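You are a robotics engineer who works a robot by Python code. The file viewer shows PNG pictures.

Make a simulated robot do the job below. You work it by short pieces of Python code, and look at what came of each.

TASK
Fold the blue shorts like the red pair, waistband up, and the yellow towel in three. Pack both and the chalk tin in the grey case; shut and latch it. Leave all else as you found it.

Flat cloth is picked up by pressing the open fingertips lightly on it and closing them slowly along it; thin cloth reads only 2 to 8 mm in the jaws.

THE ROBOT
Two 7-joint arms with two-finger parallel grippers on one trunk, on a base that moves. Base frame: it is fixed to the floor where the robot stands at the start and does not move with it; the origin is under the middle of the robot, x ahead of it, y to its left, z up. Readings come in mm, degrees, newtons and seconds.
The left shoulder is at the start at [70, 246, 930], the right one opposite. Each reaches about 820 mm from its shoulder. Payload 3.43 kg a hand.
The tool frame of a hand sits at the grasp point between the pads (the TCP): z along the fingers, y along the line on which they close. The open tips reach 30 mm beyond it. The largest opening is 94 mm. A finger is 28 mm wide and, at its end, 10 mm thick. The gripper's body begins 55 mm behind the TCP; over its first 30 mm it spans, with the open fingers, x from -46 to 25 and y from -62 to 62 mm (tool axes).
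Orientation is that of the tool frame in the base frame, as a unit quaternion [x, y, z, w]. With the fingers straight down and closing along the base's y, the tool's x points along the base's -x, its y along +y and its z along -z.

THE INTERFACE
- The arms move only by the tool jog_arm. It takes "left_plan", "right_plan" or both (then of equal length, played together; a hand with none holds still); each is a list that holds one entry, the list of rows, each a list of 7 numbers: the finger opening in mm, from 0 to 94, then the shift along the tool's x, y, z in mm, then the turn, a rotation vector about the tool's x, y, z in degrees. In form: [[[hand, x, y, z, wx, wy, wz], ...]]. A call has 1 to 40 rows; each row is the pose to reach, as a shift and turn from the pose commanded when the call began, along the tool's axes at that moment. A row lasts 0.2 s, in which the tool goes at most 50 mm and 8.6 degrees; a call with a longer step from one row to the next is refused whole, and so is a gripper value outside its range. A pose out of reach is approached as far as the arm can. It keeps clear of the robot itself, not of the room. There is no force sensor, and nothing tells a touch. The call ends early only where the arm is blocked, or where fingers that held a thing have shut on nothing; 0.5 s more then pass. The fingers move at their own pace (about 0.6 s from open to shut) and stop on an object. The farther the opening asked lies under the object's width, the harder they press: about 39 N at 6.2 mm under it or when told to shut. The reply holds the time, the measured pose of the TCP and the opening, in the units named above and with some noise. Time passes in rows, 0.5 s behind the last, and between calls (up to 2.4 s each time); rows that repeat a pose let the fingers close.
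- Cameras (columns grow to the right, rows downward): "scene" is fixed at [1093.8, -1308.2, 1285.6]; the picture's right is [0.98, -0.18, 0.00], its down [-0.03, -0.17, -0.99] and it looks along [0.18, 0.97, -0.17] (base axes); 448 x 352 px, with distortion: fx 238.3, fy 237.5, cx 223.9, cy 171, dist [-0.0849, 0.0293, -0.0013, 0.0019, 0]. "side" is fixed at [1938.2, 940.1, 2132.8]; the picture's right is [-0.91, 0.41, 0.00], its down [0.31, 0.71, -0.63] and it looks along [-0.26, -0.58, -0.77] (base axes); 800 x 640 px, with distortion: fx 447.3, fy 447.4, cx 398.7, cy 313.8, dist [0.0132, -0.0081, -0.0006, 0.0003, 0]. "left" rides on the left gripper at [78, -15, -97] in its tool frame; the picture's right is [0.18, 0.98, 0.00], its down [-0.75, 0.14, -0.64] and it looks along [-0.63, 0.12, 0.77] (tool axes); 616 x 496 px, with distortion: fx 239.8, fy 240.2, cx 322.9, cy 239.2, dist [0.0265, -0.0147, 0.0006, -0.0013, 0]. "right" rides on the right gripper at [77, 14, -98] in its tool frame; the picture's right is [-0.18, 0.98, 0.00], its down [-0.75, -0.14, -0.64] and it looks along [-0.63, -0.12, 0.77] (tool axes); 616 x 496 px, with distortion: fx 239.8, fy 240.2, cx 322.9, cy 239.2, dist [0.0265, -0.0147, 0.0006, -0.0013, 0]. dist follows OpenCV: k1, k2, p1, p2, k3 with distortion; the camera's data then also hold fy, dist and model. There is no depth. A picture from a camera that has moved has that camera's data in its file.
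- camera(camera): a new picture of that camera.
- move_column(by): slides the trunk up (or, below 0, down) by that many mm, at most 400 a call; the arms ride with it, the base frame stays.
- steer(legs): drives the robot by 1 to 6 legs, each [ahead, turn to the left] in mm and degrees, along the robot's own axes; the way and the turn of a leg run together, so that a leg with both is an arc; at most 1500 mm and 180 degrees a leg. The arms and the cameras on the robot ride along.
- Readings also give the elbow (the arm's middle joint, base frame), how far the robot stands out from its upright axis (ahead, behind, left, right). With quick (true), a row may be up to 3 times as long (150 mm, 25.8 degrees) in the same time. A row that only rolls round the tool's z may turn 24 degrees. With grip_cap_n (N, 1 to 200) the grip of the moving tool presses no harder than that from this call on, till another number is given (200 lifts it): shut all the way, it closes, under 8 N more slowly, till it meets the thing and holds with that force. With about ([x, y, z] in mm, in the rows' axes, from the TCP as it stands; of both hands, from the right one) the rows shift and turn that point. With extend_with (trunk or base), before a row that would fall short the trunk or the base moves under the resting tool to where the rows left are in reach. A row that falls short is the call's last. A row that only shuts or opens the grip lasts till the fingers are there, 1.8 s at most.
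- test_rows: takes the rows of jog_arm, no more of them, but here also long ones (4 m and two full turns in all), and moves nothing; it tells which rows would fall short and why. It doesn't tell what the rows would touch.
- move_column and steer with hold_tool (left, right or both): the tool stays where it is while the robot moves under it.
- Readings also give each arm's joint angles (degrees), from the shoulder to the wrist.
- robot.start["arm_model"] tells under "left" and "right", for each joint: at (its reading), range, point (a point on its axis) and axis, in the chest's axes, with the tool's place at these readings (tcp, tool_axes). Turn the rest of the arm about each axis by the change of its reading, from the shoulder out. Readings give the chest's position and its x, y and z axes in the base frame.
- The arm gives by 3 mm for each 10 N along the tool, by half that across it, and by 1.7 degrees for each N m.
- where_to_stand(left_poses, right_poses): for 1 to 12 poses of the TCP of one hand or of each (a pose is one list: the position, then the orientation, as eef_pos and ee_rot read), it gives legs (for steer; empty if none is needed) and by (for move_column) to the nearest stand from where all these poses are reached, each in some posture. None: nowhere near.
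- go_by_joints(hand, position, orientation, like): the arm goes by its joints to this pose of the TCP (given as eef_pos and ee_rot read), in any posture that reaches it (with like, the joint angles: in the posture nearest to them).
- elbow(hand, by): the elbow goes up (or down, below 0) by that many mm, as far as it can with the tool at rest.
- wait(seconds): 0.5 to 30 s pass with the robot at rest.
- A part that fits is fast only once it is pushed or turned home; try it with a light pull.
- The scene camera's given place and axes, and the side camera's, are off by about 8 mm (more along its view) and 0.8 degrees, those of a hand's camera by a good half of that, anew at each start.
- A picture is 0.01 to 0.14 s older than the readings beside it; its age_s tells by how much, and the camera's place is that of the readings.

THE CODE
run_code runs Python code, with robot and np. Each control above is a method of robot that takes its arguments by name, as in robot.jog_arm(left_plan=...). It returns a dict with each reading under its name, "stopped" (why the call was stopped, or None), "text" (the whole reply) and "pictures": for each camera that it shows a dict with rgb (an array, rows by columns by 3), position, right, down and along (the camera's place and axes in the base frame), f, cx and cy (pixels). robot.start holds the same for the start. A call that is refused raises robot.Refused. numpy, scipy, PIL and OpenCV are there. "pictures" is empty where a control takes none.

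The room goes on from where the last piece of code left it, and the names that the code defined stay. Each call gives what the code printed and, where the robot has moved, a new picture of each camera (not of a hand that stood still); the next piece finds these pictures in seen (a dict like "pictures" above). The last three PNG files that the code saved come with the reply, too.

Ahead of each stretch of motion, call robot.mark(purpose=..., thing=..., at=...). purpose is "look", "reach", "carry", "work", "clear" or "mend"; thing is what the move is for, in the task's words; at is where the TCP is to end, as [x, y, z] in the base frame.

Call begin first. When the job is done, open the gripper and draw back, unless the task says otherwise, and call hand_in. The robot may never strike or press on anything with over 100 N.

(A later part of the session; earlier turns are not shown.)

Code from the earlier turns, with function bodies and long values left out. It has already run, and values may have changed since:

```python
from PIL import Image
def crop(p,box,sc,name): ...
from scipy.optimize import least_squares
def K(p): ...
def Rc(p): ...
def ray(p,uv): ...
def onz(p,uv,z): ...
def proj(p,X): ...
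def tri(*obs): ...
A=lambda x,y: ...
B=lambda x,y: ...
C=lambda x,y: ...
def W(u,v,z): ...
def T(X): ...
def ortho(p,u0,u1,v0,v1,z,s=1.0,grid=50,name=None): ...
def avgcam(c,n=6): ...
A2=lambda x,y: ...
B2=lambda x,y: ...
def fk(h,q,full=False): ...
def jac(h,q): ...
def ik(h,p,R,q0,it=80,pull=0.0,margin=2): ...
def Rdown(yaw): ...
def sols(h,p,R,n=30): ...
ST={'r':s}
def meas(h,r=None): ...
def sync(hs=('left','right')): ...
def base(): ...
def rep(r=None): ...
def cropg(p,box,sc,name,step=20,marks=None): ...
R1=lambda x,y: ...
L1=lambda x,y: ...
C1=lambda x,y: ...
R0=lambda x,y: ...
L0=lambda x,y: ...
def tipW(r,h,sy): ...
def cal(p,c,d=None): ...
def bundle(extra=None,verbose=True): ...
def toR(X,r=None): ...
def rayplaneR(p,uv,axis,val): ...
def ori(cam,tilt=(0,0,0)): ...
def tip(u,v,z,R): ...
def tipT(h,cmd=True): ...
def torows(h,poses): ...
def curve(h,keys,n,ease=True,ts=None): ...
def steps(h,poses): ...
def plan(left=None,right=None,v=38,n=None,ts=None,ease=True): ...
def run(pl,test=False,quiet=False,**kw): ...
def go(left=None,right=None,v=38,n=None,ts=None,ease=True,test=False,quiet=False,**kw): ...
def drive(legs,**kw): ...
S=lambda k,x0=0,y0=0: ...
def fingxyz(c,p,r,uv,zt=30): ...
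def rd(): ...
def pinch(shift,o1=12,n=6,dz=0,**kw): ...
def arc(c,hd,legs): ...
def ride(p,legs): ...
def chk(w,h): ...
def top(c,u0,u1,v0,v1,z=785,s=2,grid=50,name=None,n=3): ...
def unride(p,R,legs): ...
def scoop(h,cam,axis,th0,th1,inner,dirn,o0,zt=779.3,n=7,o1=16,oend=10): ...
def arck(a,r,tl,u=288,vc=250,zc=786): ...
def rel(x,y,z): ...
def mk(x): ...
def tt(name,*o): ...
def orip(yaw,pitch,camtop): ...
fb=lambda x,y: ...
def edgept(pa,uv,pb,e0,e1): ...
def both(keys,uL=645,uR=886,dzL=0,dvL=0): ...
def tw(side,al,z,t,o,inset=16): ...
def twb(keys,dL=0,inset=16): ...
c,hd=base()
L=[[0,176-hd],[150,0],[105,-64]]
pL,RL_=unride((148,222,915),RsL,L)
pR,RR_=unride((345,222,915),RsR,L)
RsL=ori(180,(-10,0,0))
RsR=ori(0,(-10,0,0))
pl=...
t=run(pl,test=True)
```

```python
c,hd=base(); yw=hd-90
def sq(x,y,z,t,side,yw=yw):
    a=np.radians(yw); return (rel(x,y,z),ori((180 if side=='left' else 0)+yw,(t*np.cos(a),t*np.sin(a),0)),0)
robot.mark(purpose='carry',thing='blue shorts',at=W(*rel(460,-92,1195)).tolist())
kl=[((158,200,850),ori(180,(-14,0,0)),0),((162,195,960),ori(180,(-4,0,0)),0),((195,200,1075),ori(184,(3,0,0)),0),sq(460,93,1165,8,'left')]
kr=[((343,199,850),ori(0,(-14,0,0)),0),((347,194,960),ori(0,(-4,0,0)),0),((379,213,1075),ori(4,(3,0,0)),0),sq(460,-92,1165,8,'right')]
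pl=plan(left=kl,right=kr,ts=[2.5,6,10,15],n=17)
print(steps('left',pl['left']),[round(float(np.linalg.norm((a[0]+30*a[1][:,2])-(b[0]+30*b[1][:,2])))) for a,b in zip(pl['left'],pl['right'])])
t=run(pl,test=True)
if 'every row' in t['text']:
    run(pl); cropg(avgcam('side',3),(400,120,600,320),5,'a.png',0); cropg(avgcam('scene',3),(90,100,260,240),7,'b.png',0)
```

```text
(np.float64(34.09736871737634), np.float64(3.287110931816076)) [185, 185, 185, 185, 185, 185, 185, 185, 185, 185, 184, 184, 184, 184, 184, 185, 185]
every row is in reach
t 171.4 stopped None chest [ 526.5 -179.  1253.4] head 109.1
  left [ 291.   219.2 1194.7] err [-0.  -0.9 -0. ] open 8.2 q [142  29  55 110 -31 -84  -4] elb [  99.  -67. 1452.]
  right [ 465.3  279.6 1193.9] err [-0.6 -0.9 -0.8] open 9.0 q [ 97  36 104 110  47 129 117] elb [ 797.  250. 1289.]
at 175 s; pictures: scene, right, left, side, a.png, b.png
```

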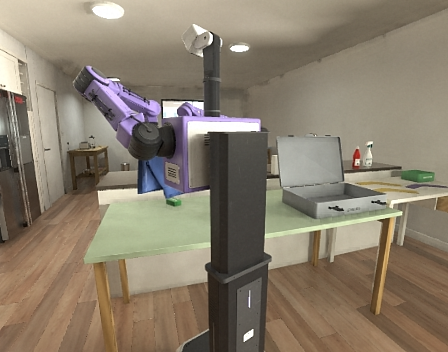

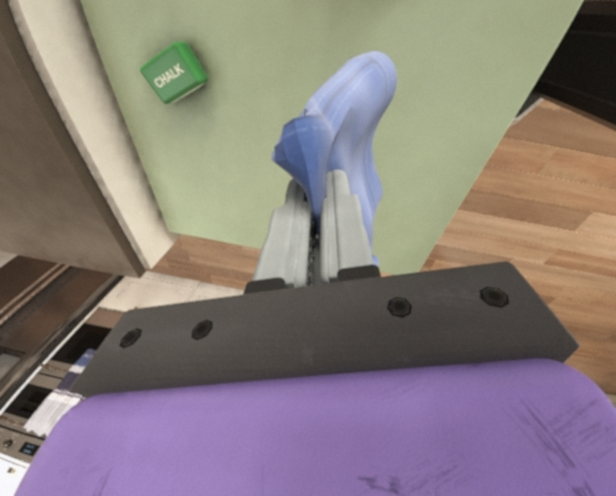

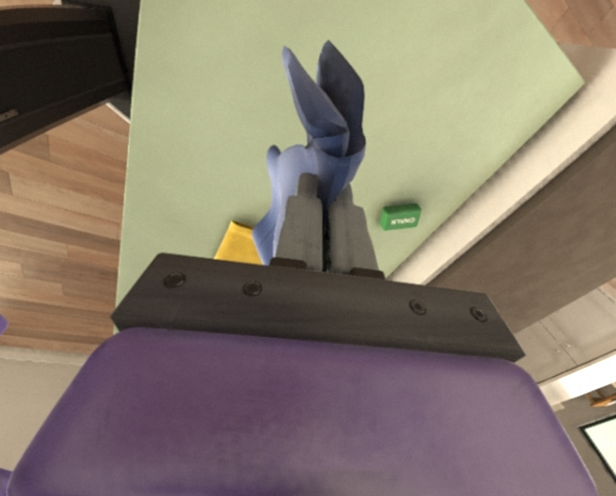

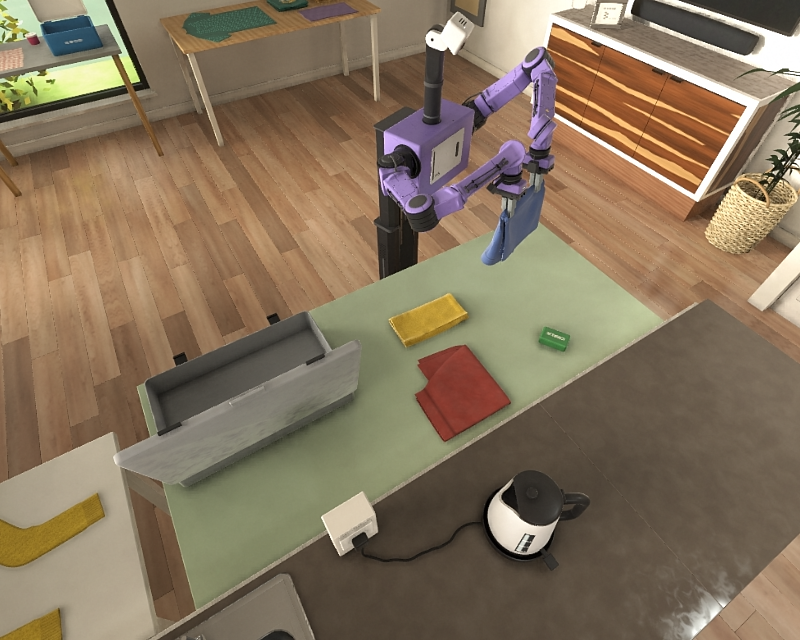

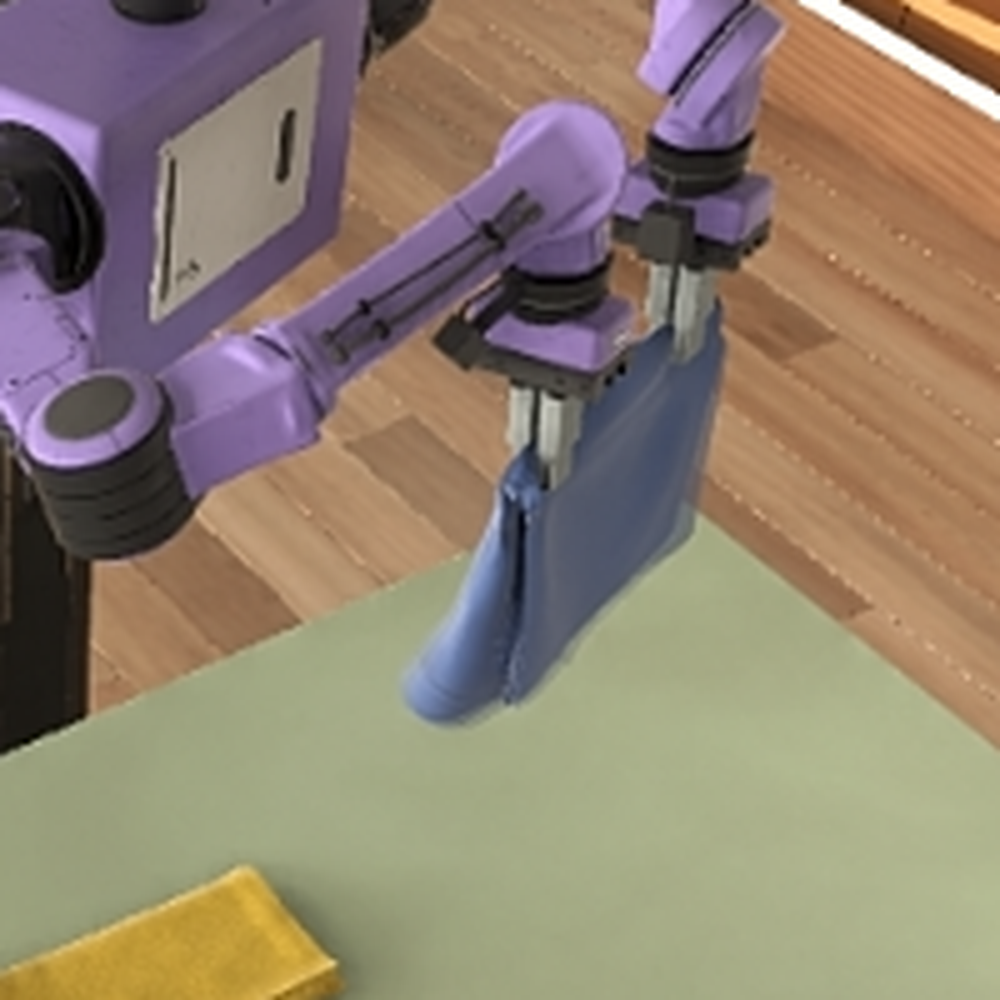

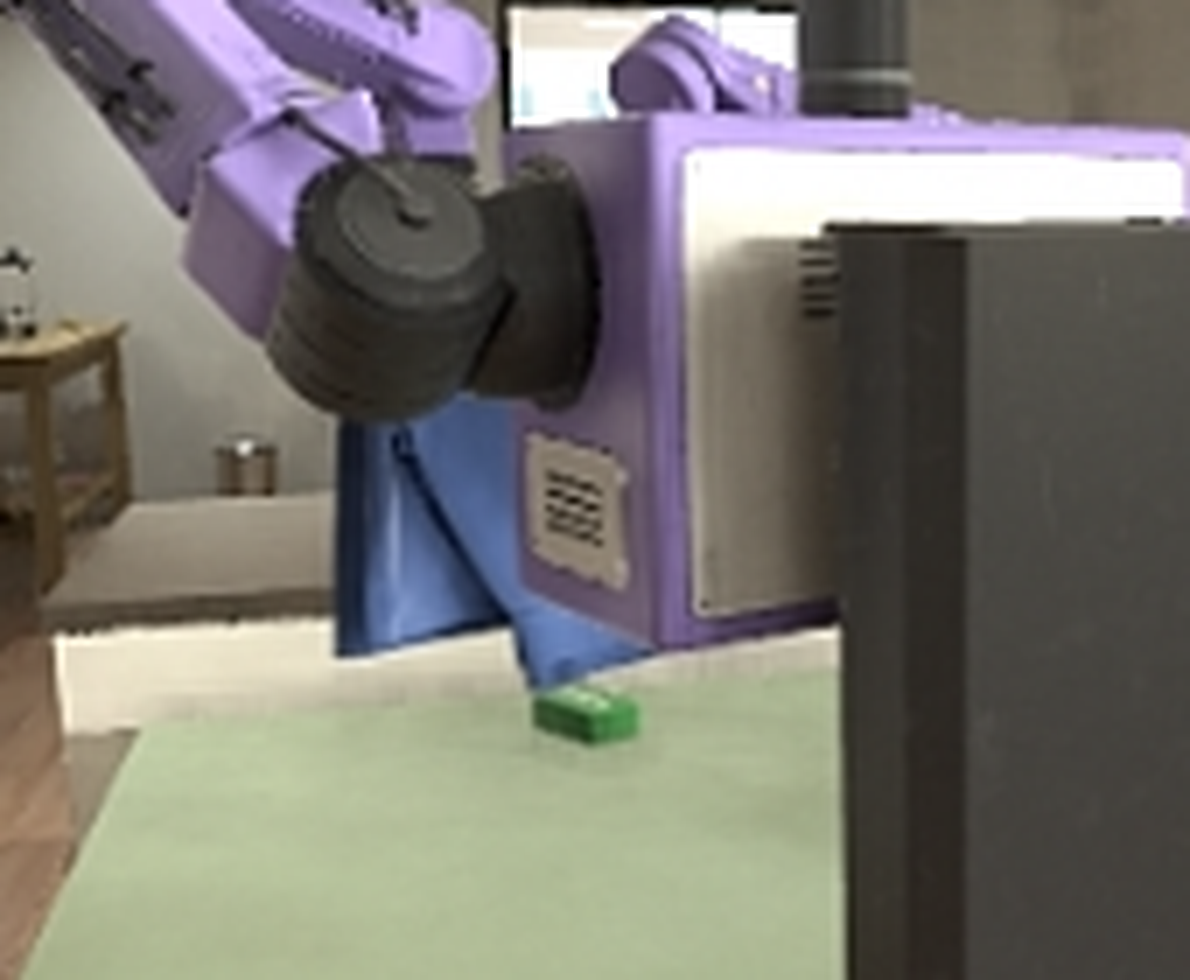

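```python
c,hd=base()
def mk(x): return [[0,x[0]-hd],[x[1],0],[160,90-x[0]]]
f=least_squares(lambda x:arc(c,hd,mk(x))[0]-[1375,-212],[-10,750]); L=mk(f.x); print(np.round(L,1))
robot.mark(purpose='carry',thing='blue shorts',at=W(1467,245,1195).tolist())
drive([[float(a),float(b)] for a,b in L])
cropg(avgcam('side',3),(90,130,400,480),3.5,'a.png',0);
```

```text
[[   0.  -118.6]
 [ 751.4    0. ]
 [ 160.    99.5]]
t 189.5 stopped None chest [1354.4 -209.1 1253.5] head 90.3
  left [1259.4  244.3 1194.3] err [0. 0. 0.] open 7.8 q [142  29  55 110 -32 -84  -4] elb [ 986.   33. 1452.]
  right [1444.3  245.3 1194.1] err [0. 0. 0.] open 9.0 q [ 96  37 104 110  47 129 117] elb [1749.  109. 1289.]
at 190 s; pictures: scene, right, left, side, a.png
```

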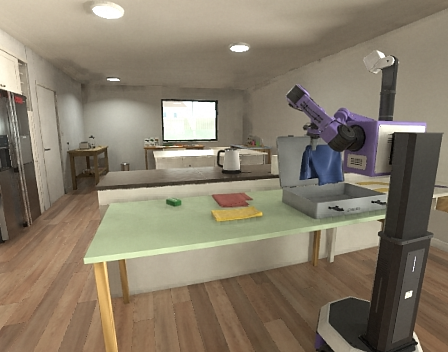

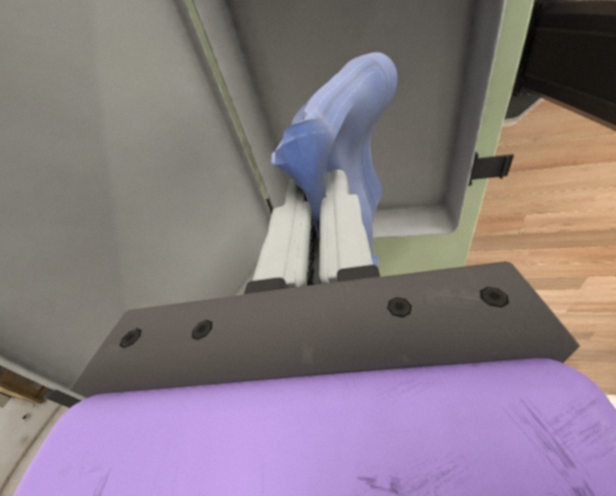

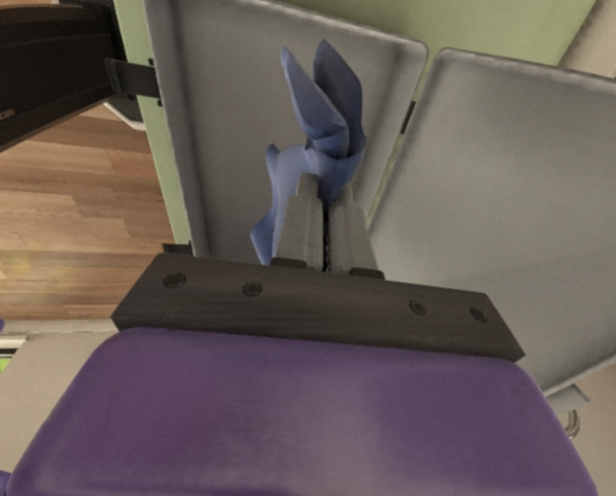

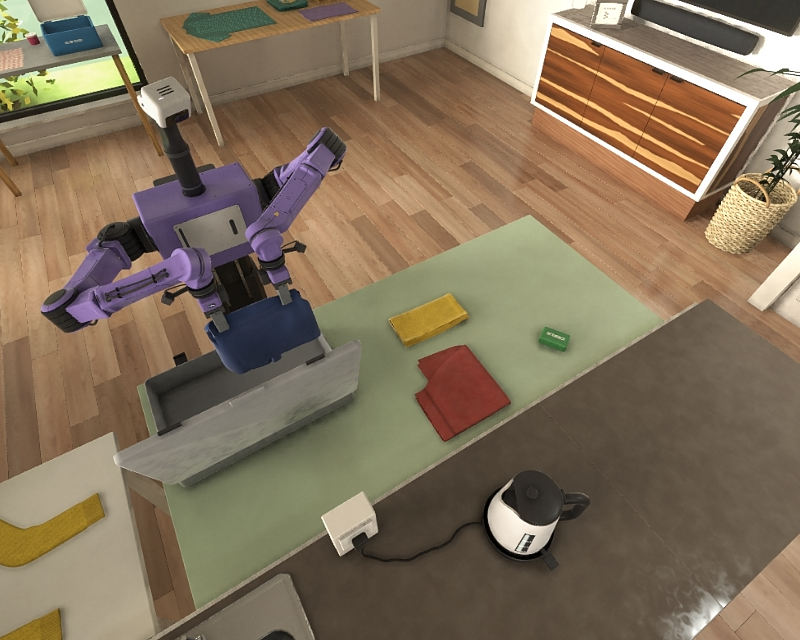

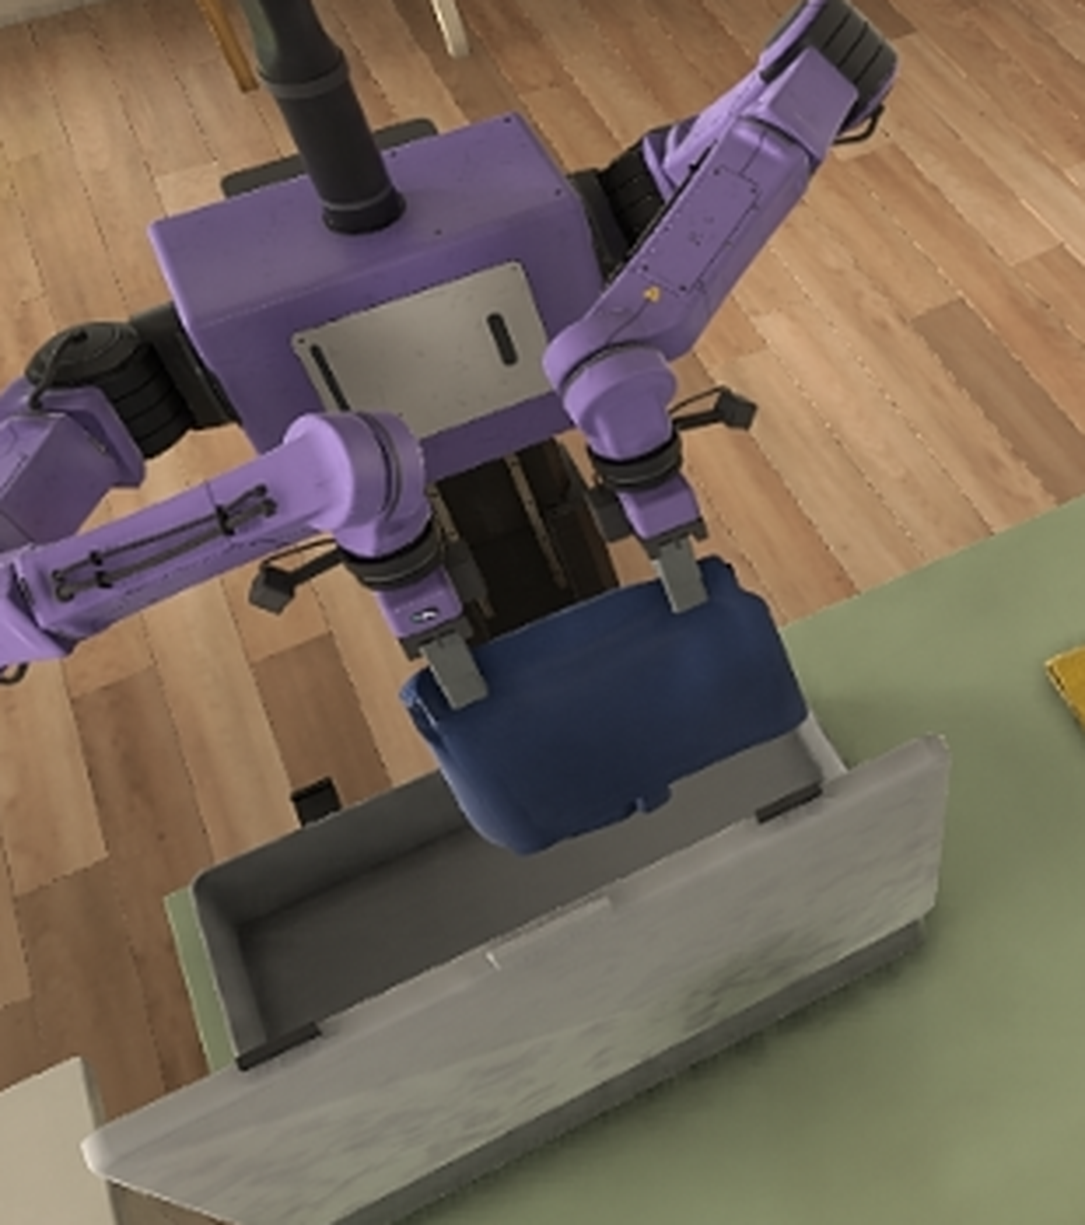

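```python
lK=avgcam('left',5); rK=avgcam('right',5); sdK2=avgcam('side',4); scK2=avgcam('scene',6)
lKc=cal(lK,'left'); rKc=cal(rK,'right'); sdK2c=cal(sdK2,'side'); scK2c=cal(scK2,'scene')
fs=S(3.5,90,130)
tt('hem outer (far leg)',(lKc,(326,40)),(sdK2c,fs(806,718)))
tt('waist outer',(lKc,(272,146)),(sdK2c,fs(668,805)))
tt('waist centre',(rKc,(380,53)),(sdK2c,fs(520,853)))
a=ortho(lKc,1120,1520,-30,500,882,1.9,50); b=ortho(rKc,1120,1520,-30,500,882,1.9,50); Image.fromarray(np.hstack([a,b])).save('a.png')
cropg(scK2,(270,120,400,235),9,'b.png',0)
a=cropg(lK,(80,20,200,140),6,'c.png',0); b=cropg(rK,(430,110,550,230),6,'c.png',0); Image.fromarray(np.hstack([a,b])).save('c.png')
```

```text
hem outer (far leg) [1188.6  265.1  965.6] [3.1, 3.1]
waist outer [1335.6  219.5  874.1] [3.9, 3.9]
waist centre [1478.   202.   873.9] [5.9, 5.9]
at 190 s; pictures: a.png, b.png, c.png
```

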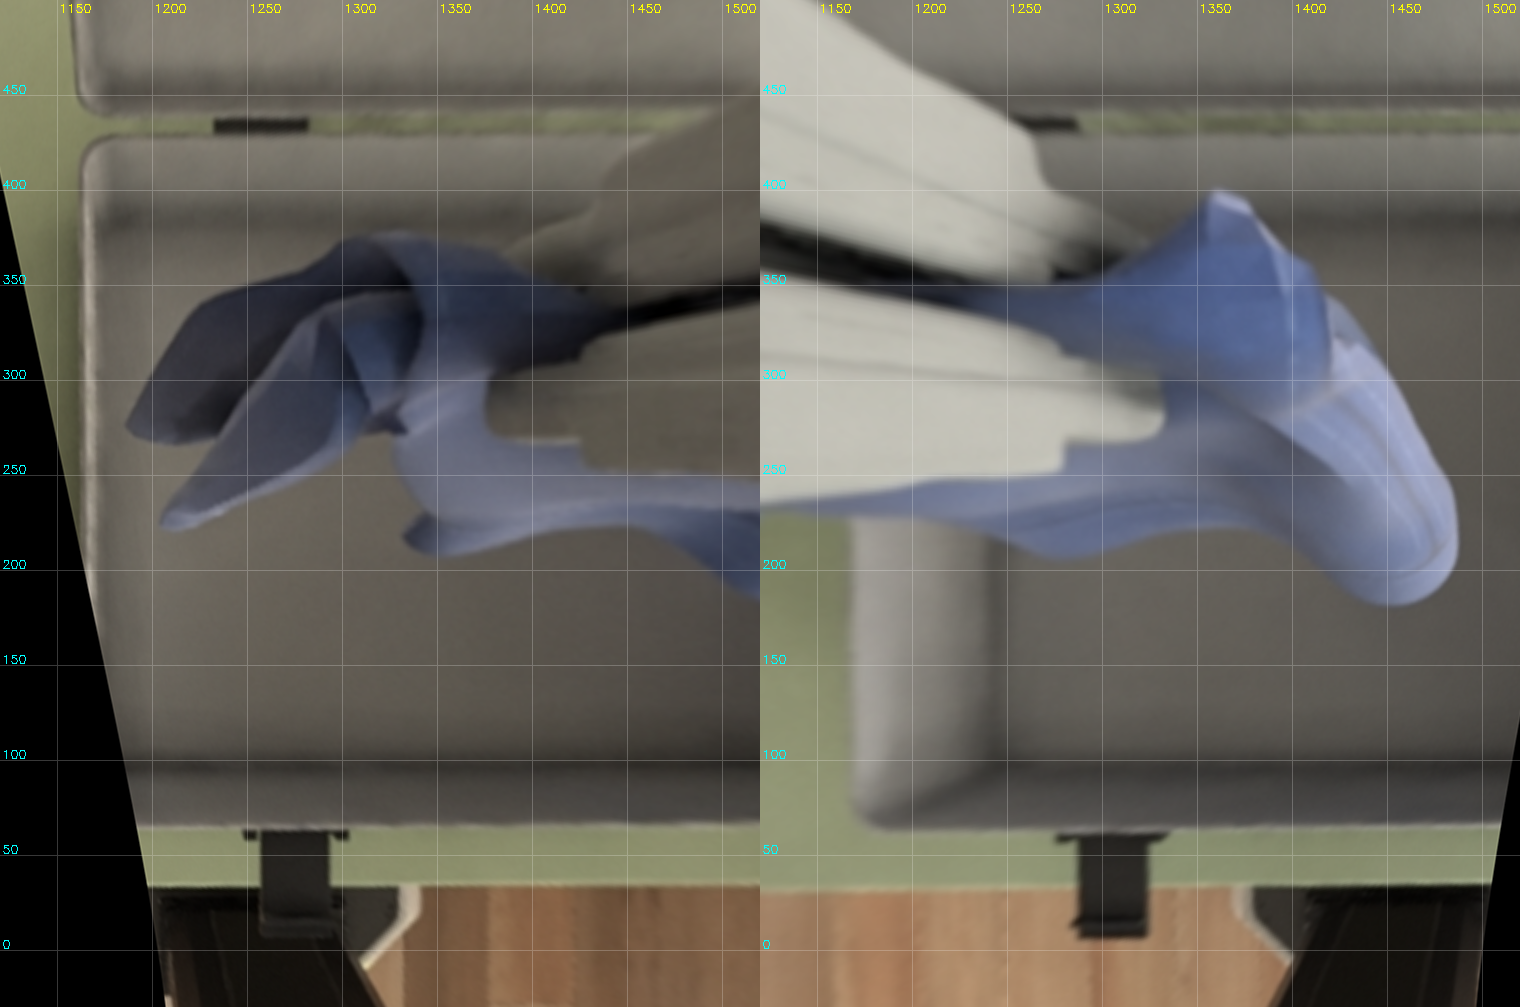

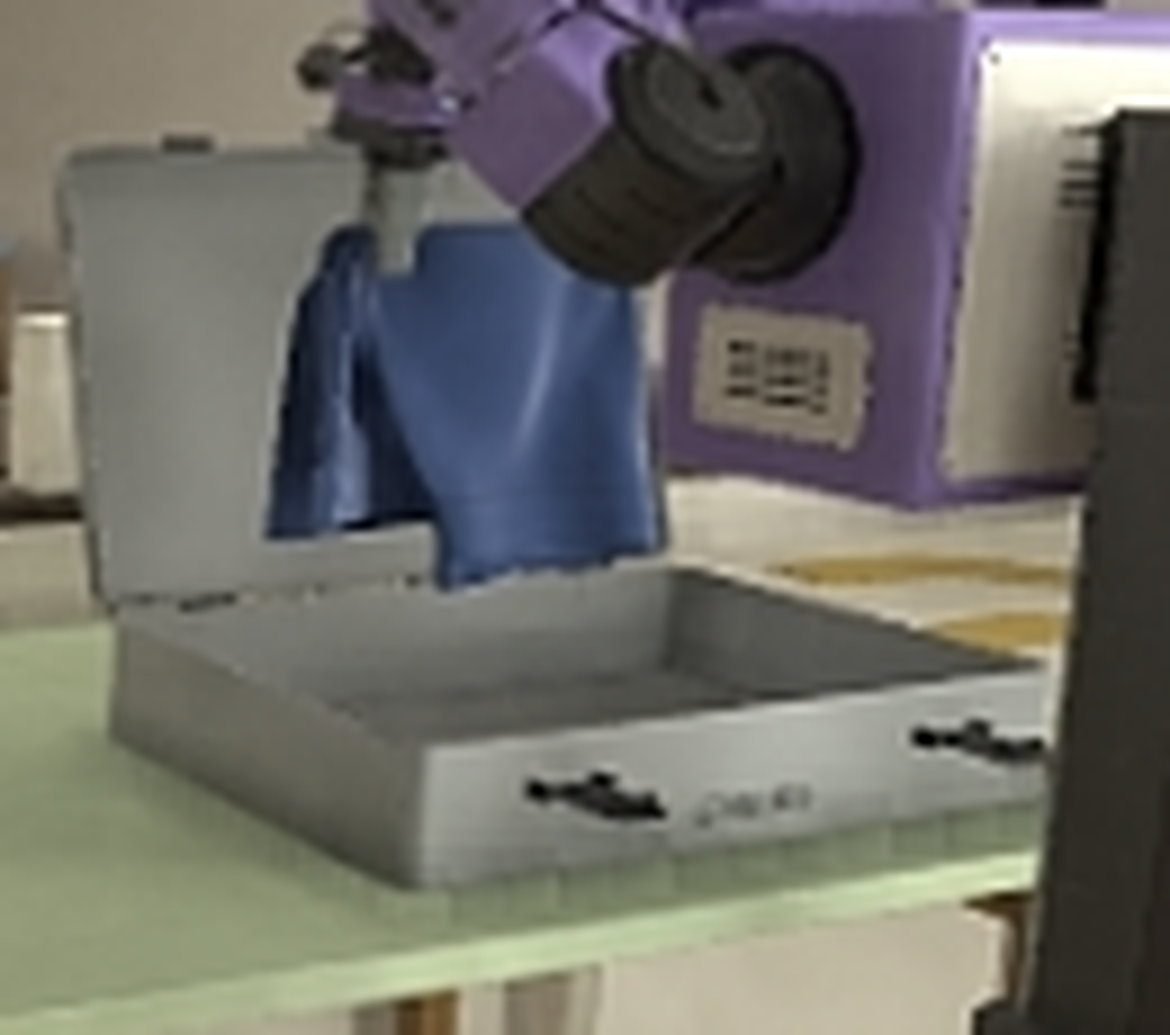

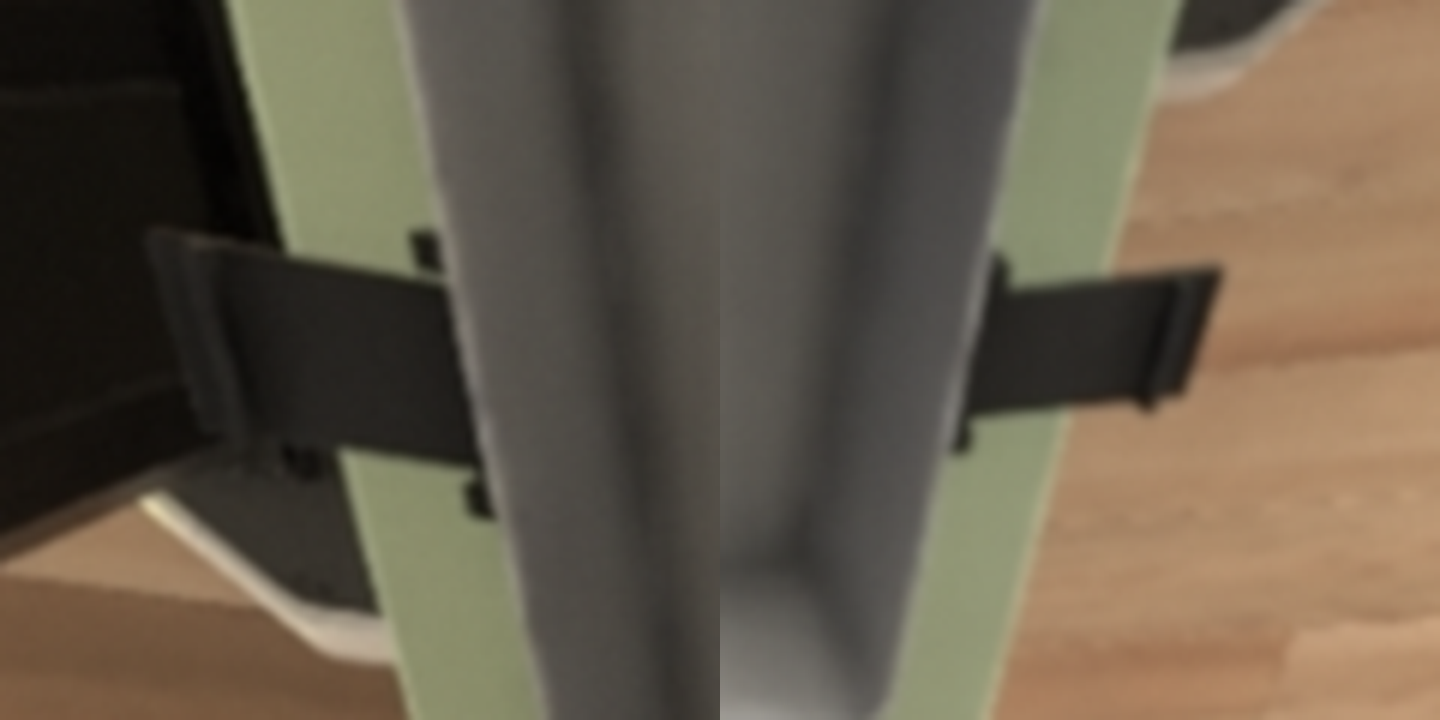

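```python
fc=S(9,270,120)
w=tt('waist outer',(lKc,(272,146)),(scK2c,fc(447,588))); hm=tt('hem',(lKc,(326,40)),(scK2c,fc(268,538))); tt('waist centre',(rKc,(380,53)),(scK2c,fc(660,552)))
print(tipT('left'))
zw=783+tipT('left')[2]-w[2]; zh=783+tipT('left')[2]-hm[2]; print('touch heights',zw,zh)
robot.mark(purpose='carry',thing='blue shorts',at=W(1467,355,834).tolist())
K2=both([(185,1100,-3,0),(160,zw+8,-13,0),(172,zw-25,-15,0),(196,zh-3,-15,0),(232,zh-25,-13,0),(300,862,-6,0),(345,818,0,0),(355,804,2,0)],uL=1283,uR=1468)
pl=plan(**K2,ts=[3.5,7,9,11,13,17,20,21.5],n=22); print(steps('left',pl['left']))
t=run(pl,test=True)
if 'every row' in t['text'] and 980<zw<1050:
    run(pl); a=top('left',1130,1560,40,460,795,1.8,50); b=top('right',1130,1560,40,460,795,1.8,50); Image.fromarray(np.hstack([a,b])).save('a.png'); cropg(avgcam('side',3),(130,250,380,450),4.5,'b.png',0)
```

```text
waist outer [1311.5  218.8  940.3] [3.3, 3.3]
hem [1185.8  263.9  975.6] [0.4, 0.4]
waist centre [1489.9  206.8  955.5] [1.1, 1.1]
[1259.5  248.4 1164.6]
touch heights 1007.2852273852784 971.9636129448497
(np.float64(31.172506408143942), np.float64(3.440369935965809))
every row is in reach
t 195.0 stopped None chest [1354.6 -210.4 1252.6] head 90.3
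  left [1282.8  353.3  835.2] err [-0.2 -0.6  1.2] open 7.8 q [ 89   4  44  61 -51 -58 -26] elb [1104.  149. 1228.]
  right [1467.   352.7  836.4] err [-1.  -1.2  2.4] open 9.0 q [ 62  23  95  68  41  87 112] elb [1684.  109. 1124.]
at 195 s; pictures: scene, right, left, side, a.png, b.png
```

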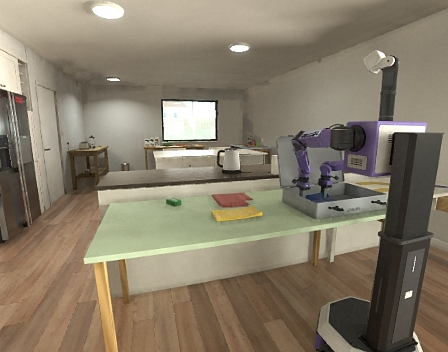

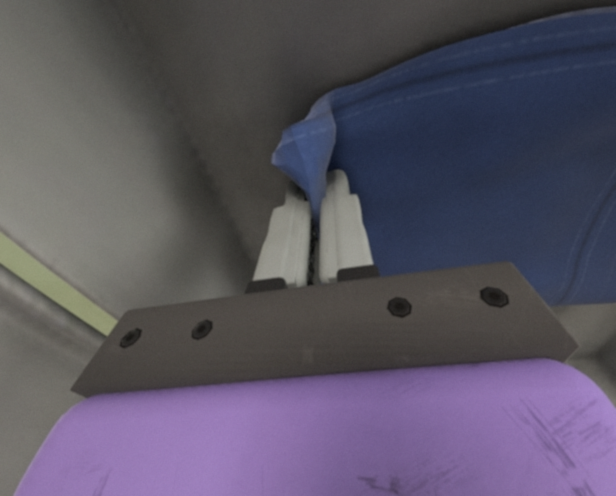

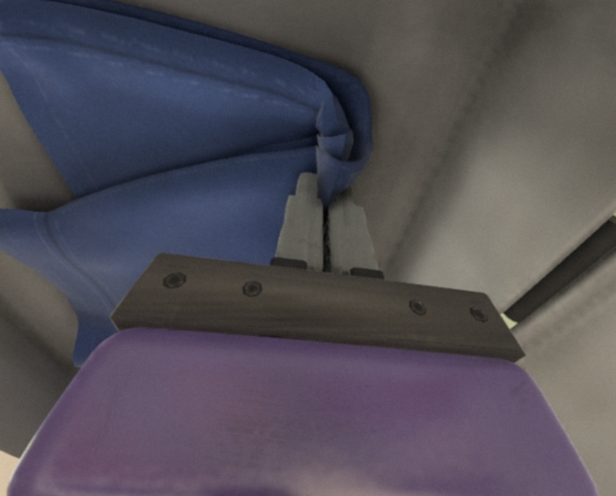

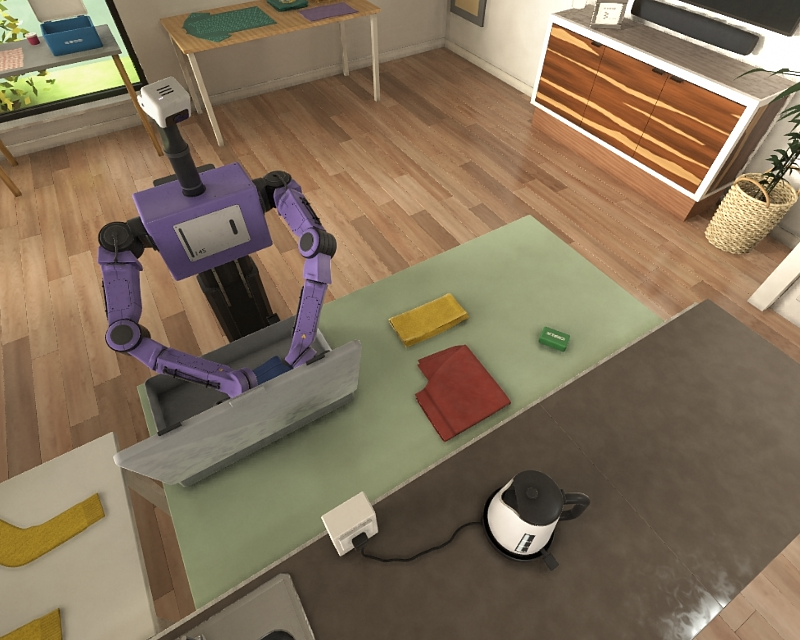

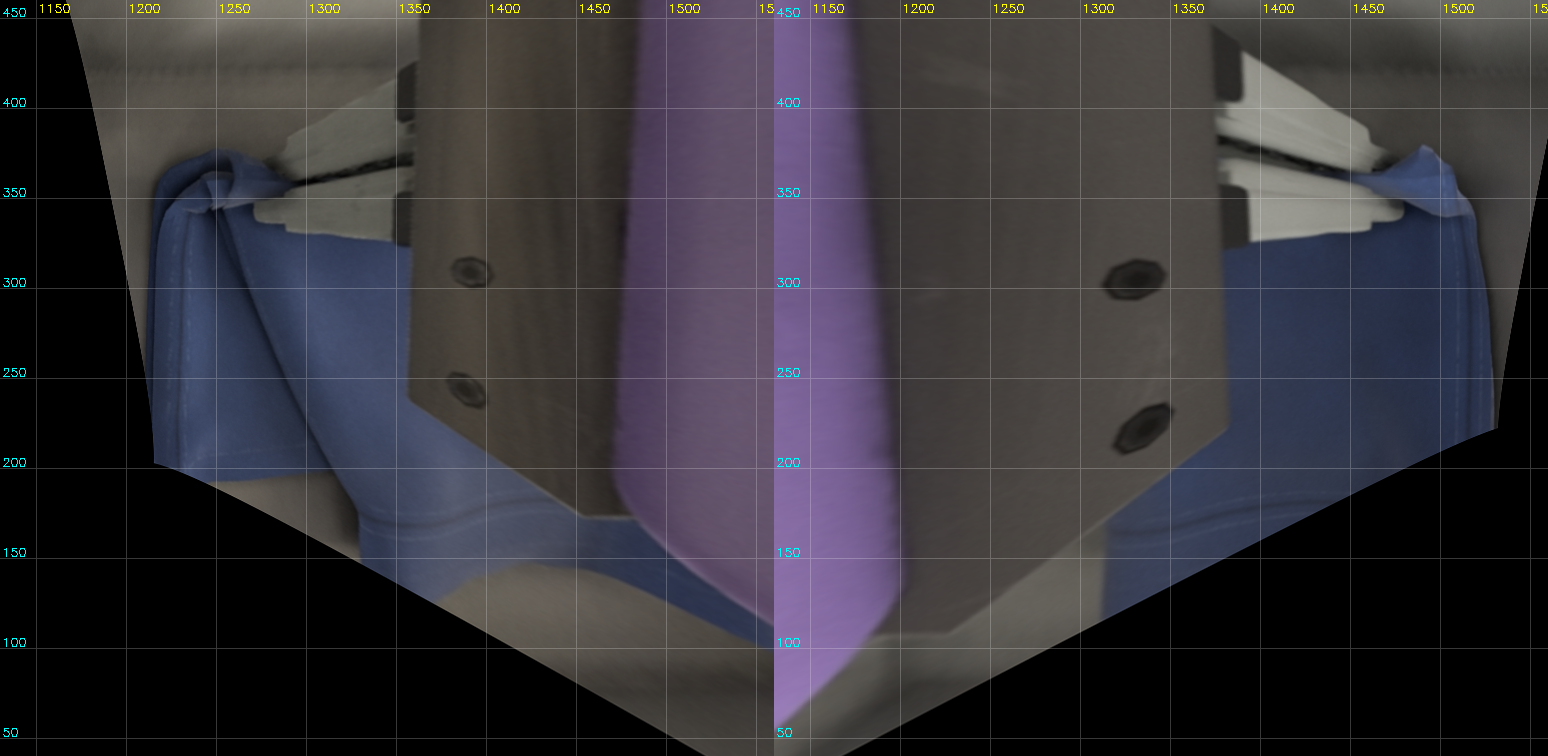

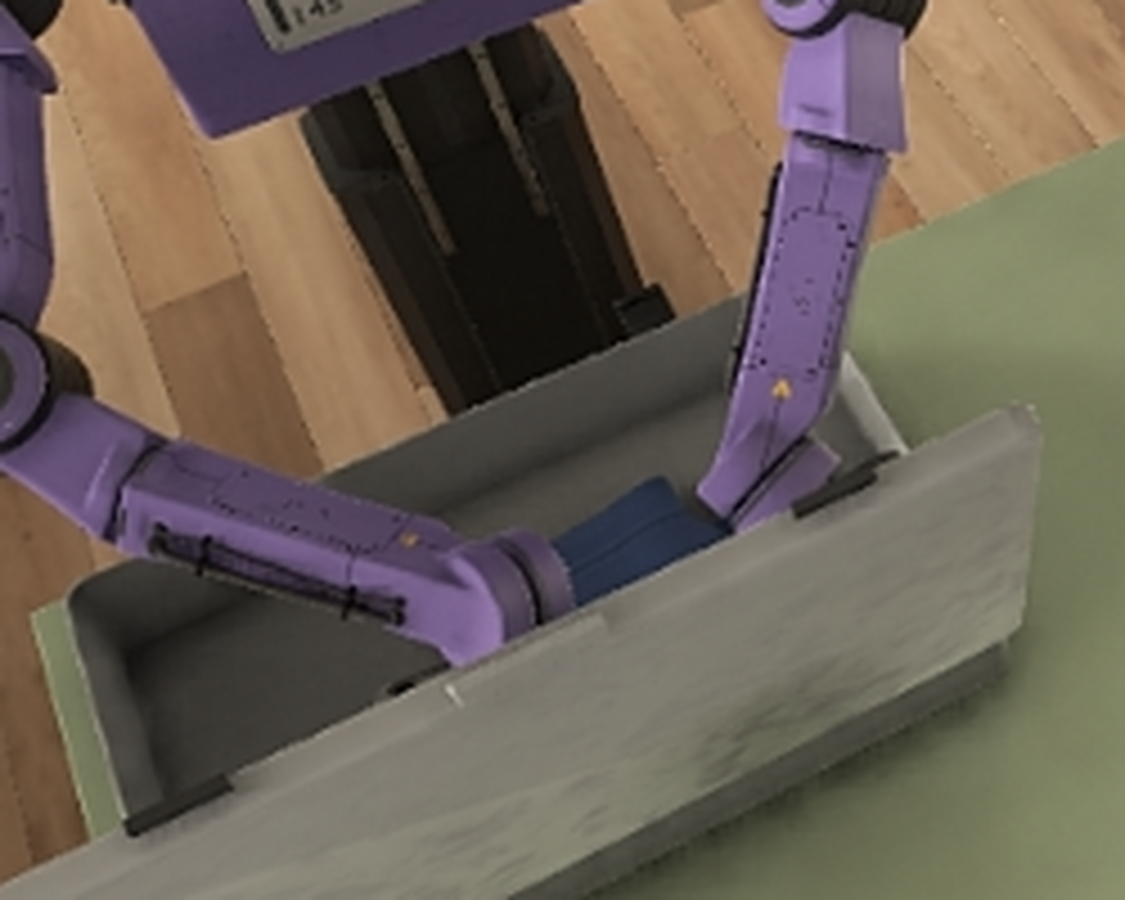

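```python
robot.mark(purpose='clear',thing='blue shorts',at=W(1500,270,1030).tolist())
kl=[((1283,360,809),ori(180,(2,0,0)),34),((1283,368,830),ori(180,(2,0,0)),54),((1281,362,895),ori(180,(3,0,0)),60),((1250,270,1000),ori(190,(5,0,0)),76)]
kr=[((1468,360,809),ori(0,(2,0,0)),34),((1468,368,830),ori(0,(2,0,0)),54),((1470,362,895),ori(0,(3,0,0)),60),((1500,270,1000),ori(25,(0,0,0)),54)]
pl=plan(left=kl,right=kr,ts=[2,4,6.5,11],n=12); print(steps('left',pl['left']),steps('right',pl['right']))
t=run(pl,test=True)
if 'every row' in t['text']:
    run(pl); lK3=cal(avgcam('left',4),'left'); rK3=cal(avgcam('right',4),'right')
    a=ortho(lK3,1140,1600,40,460,797,1.7,50); b=ortho(rK3,1140,1600,40,460,797,1.7,50); Image.fromarray(np.hstack([a,b])).save('a.png')
```

```text
(np.float64(39.42678288670378), np.float64(2.623928656594154)) (np.float64(38.89318066284871), np.float64(6.4781667920064105))
every row is in reach
t 198.0 stopped None chest [1354.4 -209.2 1254.2] head 90.3
  left [1250.   267.4 1030. ] err [ 0.  -0.   0.1] open 75.3 q [126  22  43 108 -50 -61   1] elb [1016.   93. 1401.]
  right [1499.9  269.6 1030.3] err [-0.1 -0.4  0.3] open 54.2 q [ 81  45  95 107  48 110  92] elb [1782.   87. 1222.]
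at 198 s; pictures: scene, right, left, side, a.png
```

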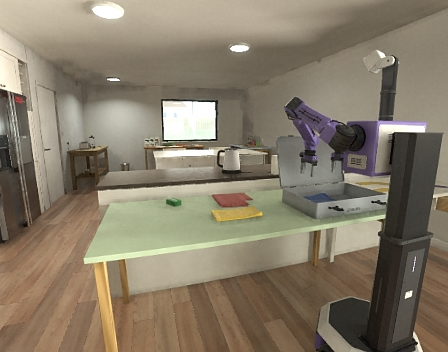

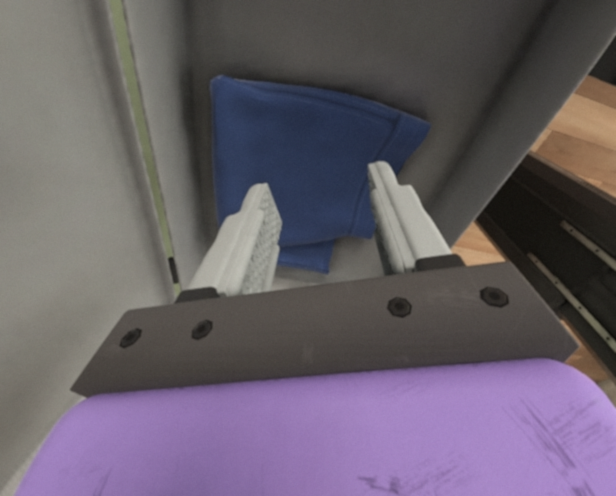

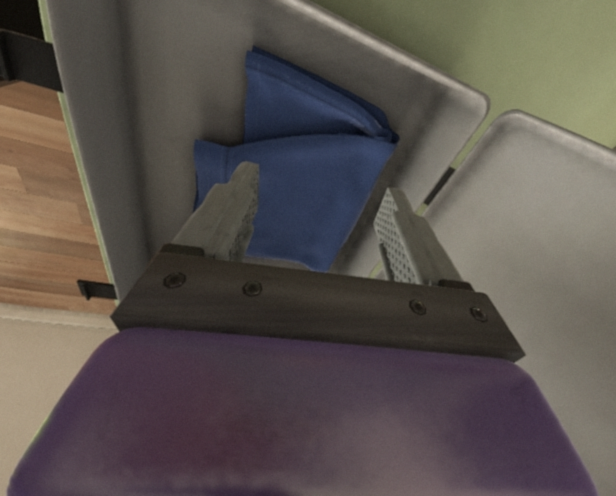

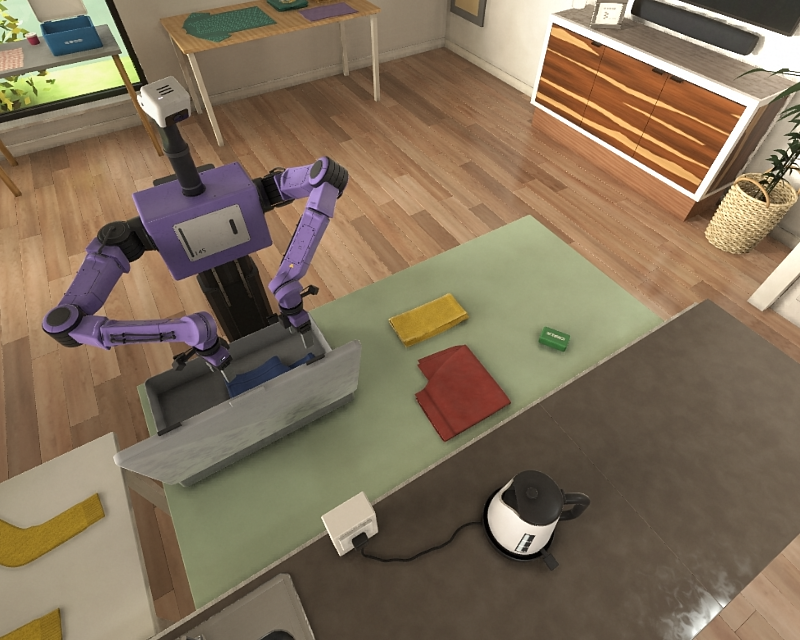

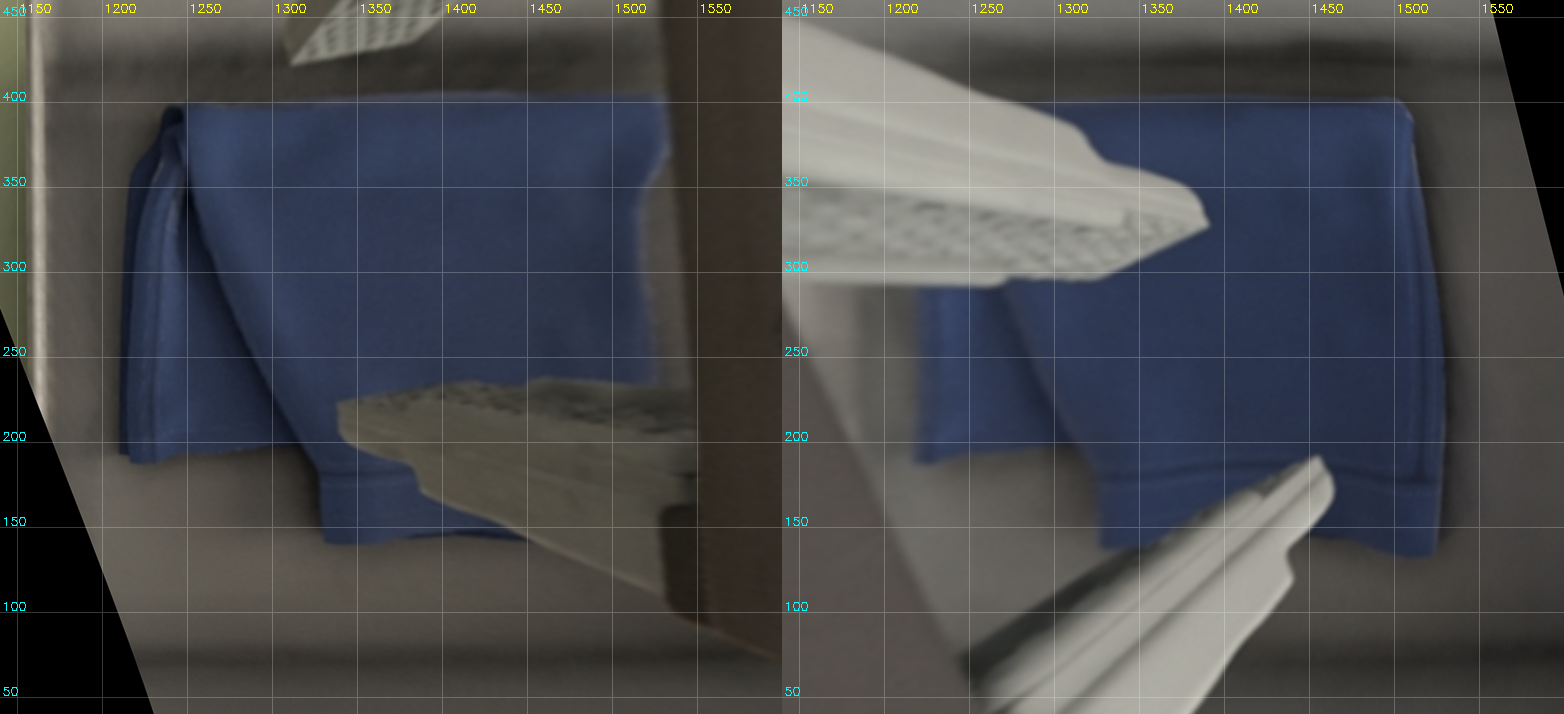

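```python
c,hd=base()
def mk(x): return [[-110,x[0]-hd],[x[1],0],[230,62-x[0]]]
f=least_squares(lambda x:arc(c,hd,mk(x))[0]-[640,-98],[-6,-800]); L=mk(f.x); print(np.round(L,1))
# nearest approach of the column to the table's front edge
col=np.array([[-55,100],[-55,-100],[-235,100],[-235,-100]]); worst=-1e3
for i in range(3):
    for g in np.linspace(0,1,25):
        p,a=arc(c,hd,L[:i]+[[L[i][0]*g,L[i][1]*g]]); a=np.radians(a); worst=max(worst,(p[1]+col[:,0]*np.sin(a)+col[:,1]*np.cos(a)).max())
print('column nearest v',worst)
robot.mark(purpose='reach',thing='yellow towel',at=W(975,245,1030).tolist())
if worst<-55: drive([[float(a),float(b)] for a,b in L])
```

```text
[[-110.   -95.4]
 [-836.7    0. ]
 [ 230.    67.1]]
column nearest v -81.08333169997
t 209.6 stopped None chest [ 614.4 -115.2 1254.2] head 63.4
  left [ 737.7  357.1 1030.6] err [0. 0. 0.] open 75.3 q [127  22  43 108 -50 -61   1] elb [ 451.  308. 1402.]
  right [ 961.3  245.6 1030.3] err [0. 0. 0.] open 54.2 q [ 81  45  95 107  48 110  92] elb [1129.  -44. 1222.]
at 210 s; pictures: scene, right, left, side
```

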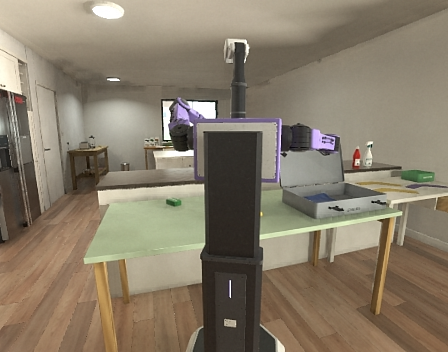

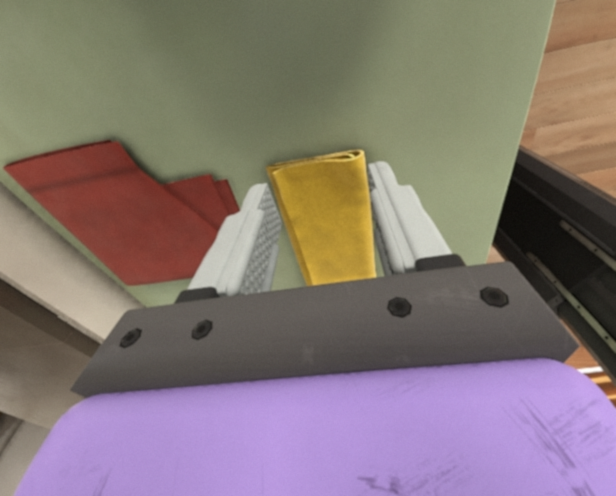

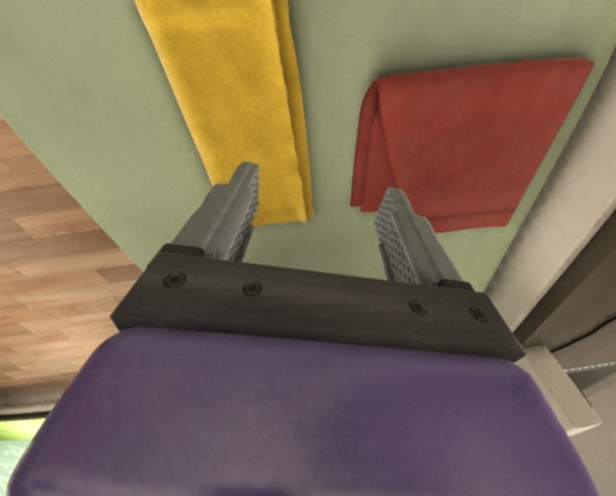

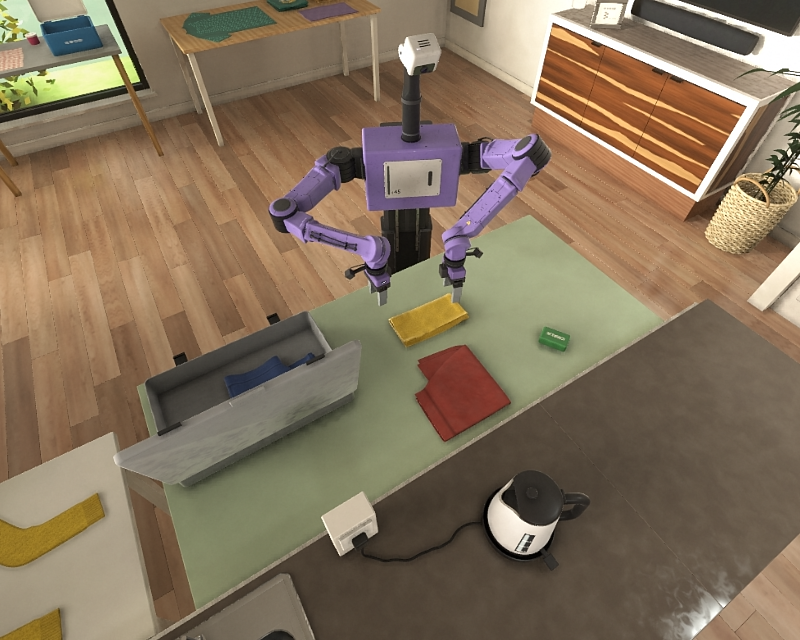

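```python
q,e,a=ik('left',np.array([338,210,-430.]),Rdown(180),ST['r']['left_joint angles'],pull=4); print('placing posture',q.round(),e,a)
RtL=ori(121); yT=-3.7; nT=np.array([np.cos(np.radians(yT)),np.sin(np.radians(yT))]); axT=(-nT[1],nT[0],0)
RtR=ori(90+yT,7*np.array(axT))
robot.mark(purpose='reach',thing='chalk tin and yellow towel',at=W(425,603,900).tolist())
pl=plan(left=[((490,555,940),ori(130),84),((425,603,870),RtL,84)],right=[((905,266,900),ori(70,(0,4,0)),54),((888,272,838),RtR,54)],v=42)
t=run(pl,test=True)
if 'every row' in t['text']:
    run(pl); lT=cal(avgcam('left',4),'left'); rT=cal(avgcam('right',4),'right')
    a=ortho(lT,330,520,510,700,816,3.5,20); b=ortho(rT,790,980,180,370,792,3.5,20); Image.fromarray(np.hstack([a,b])).save('a.png')
```

```text
placing posture [ 101.   40.   30.  121. -102.  -48.  -80.] 0.0012721013017381743 0.0006395530912821318
every row is in reach
t 212.9 stopped None chest [ 614.  -113.9 1254.3] head 63.4
  left [424.6 603.7 899.6] err [-0.4  0.7 -0.4] open 84.2 q [  97   52   44   61  -45  -68 -105] elb [ 320.  331. 1256.]
  right [891.5 272.5 866.9] err [-0.2  0.8 -0.9] open 54.2 q [71 31 81 92 56 80 17] elb [1087.    4. 1165.]
at 213 s; pictures: scene, right, left, side, a.png
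```

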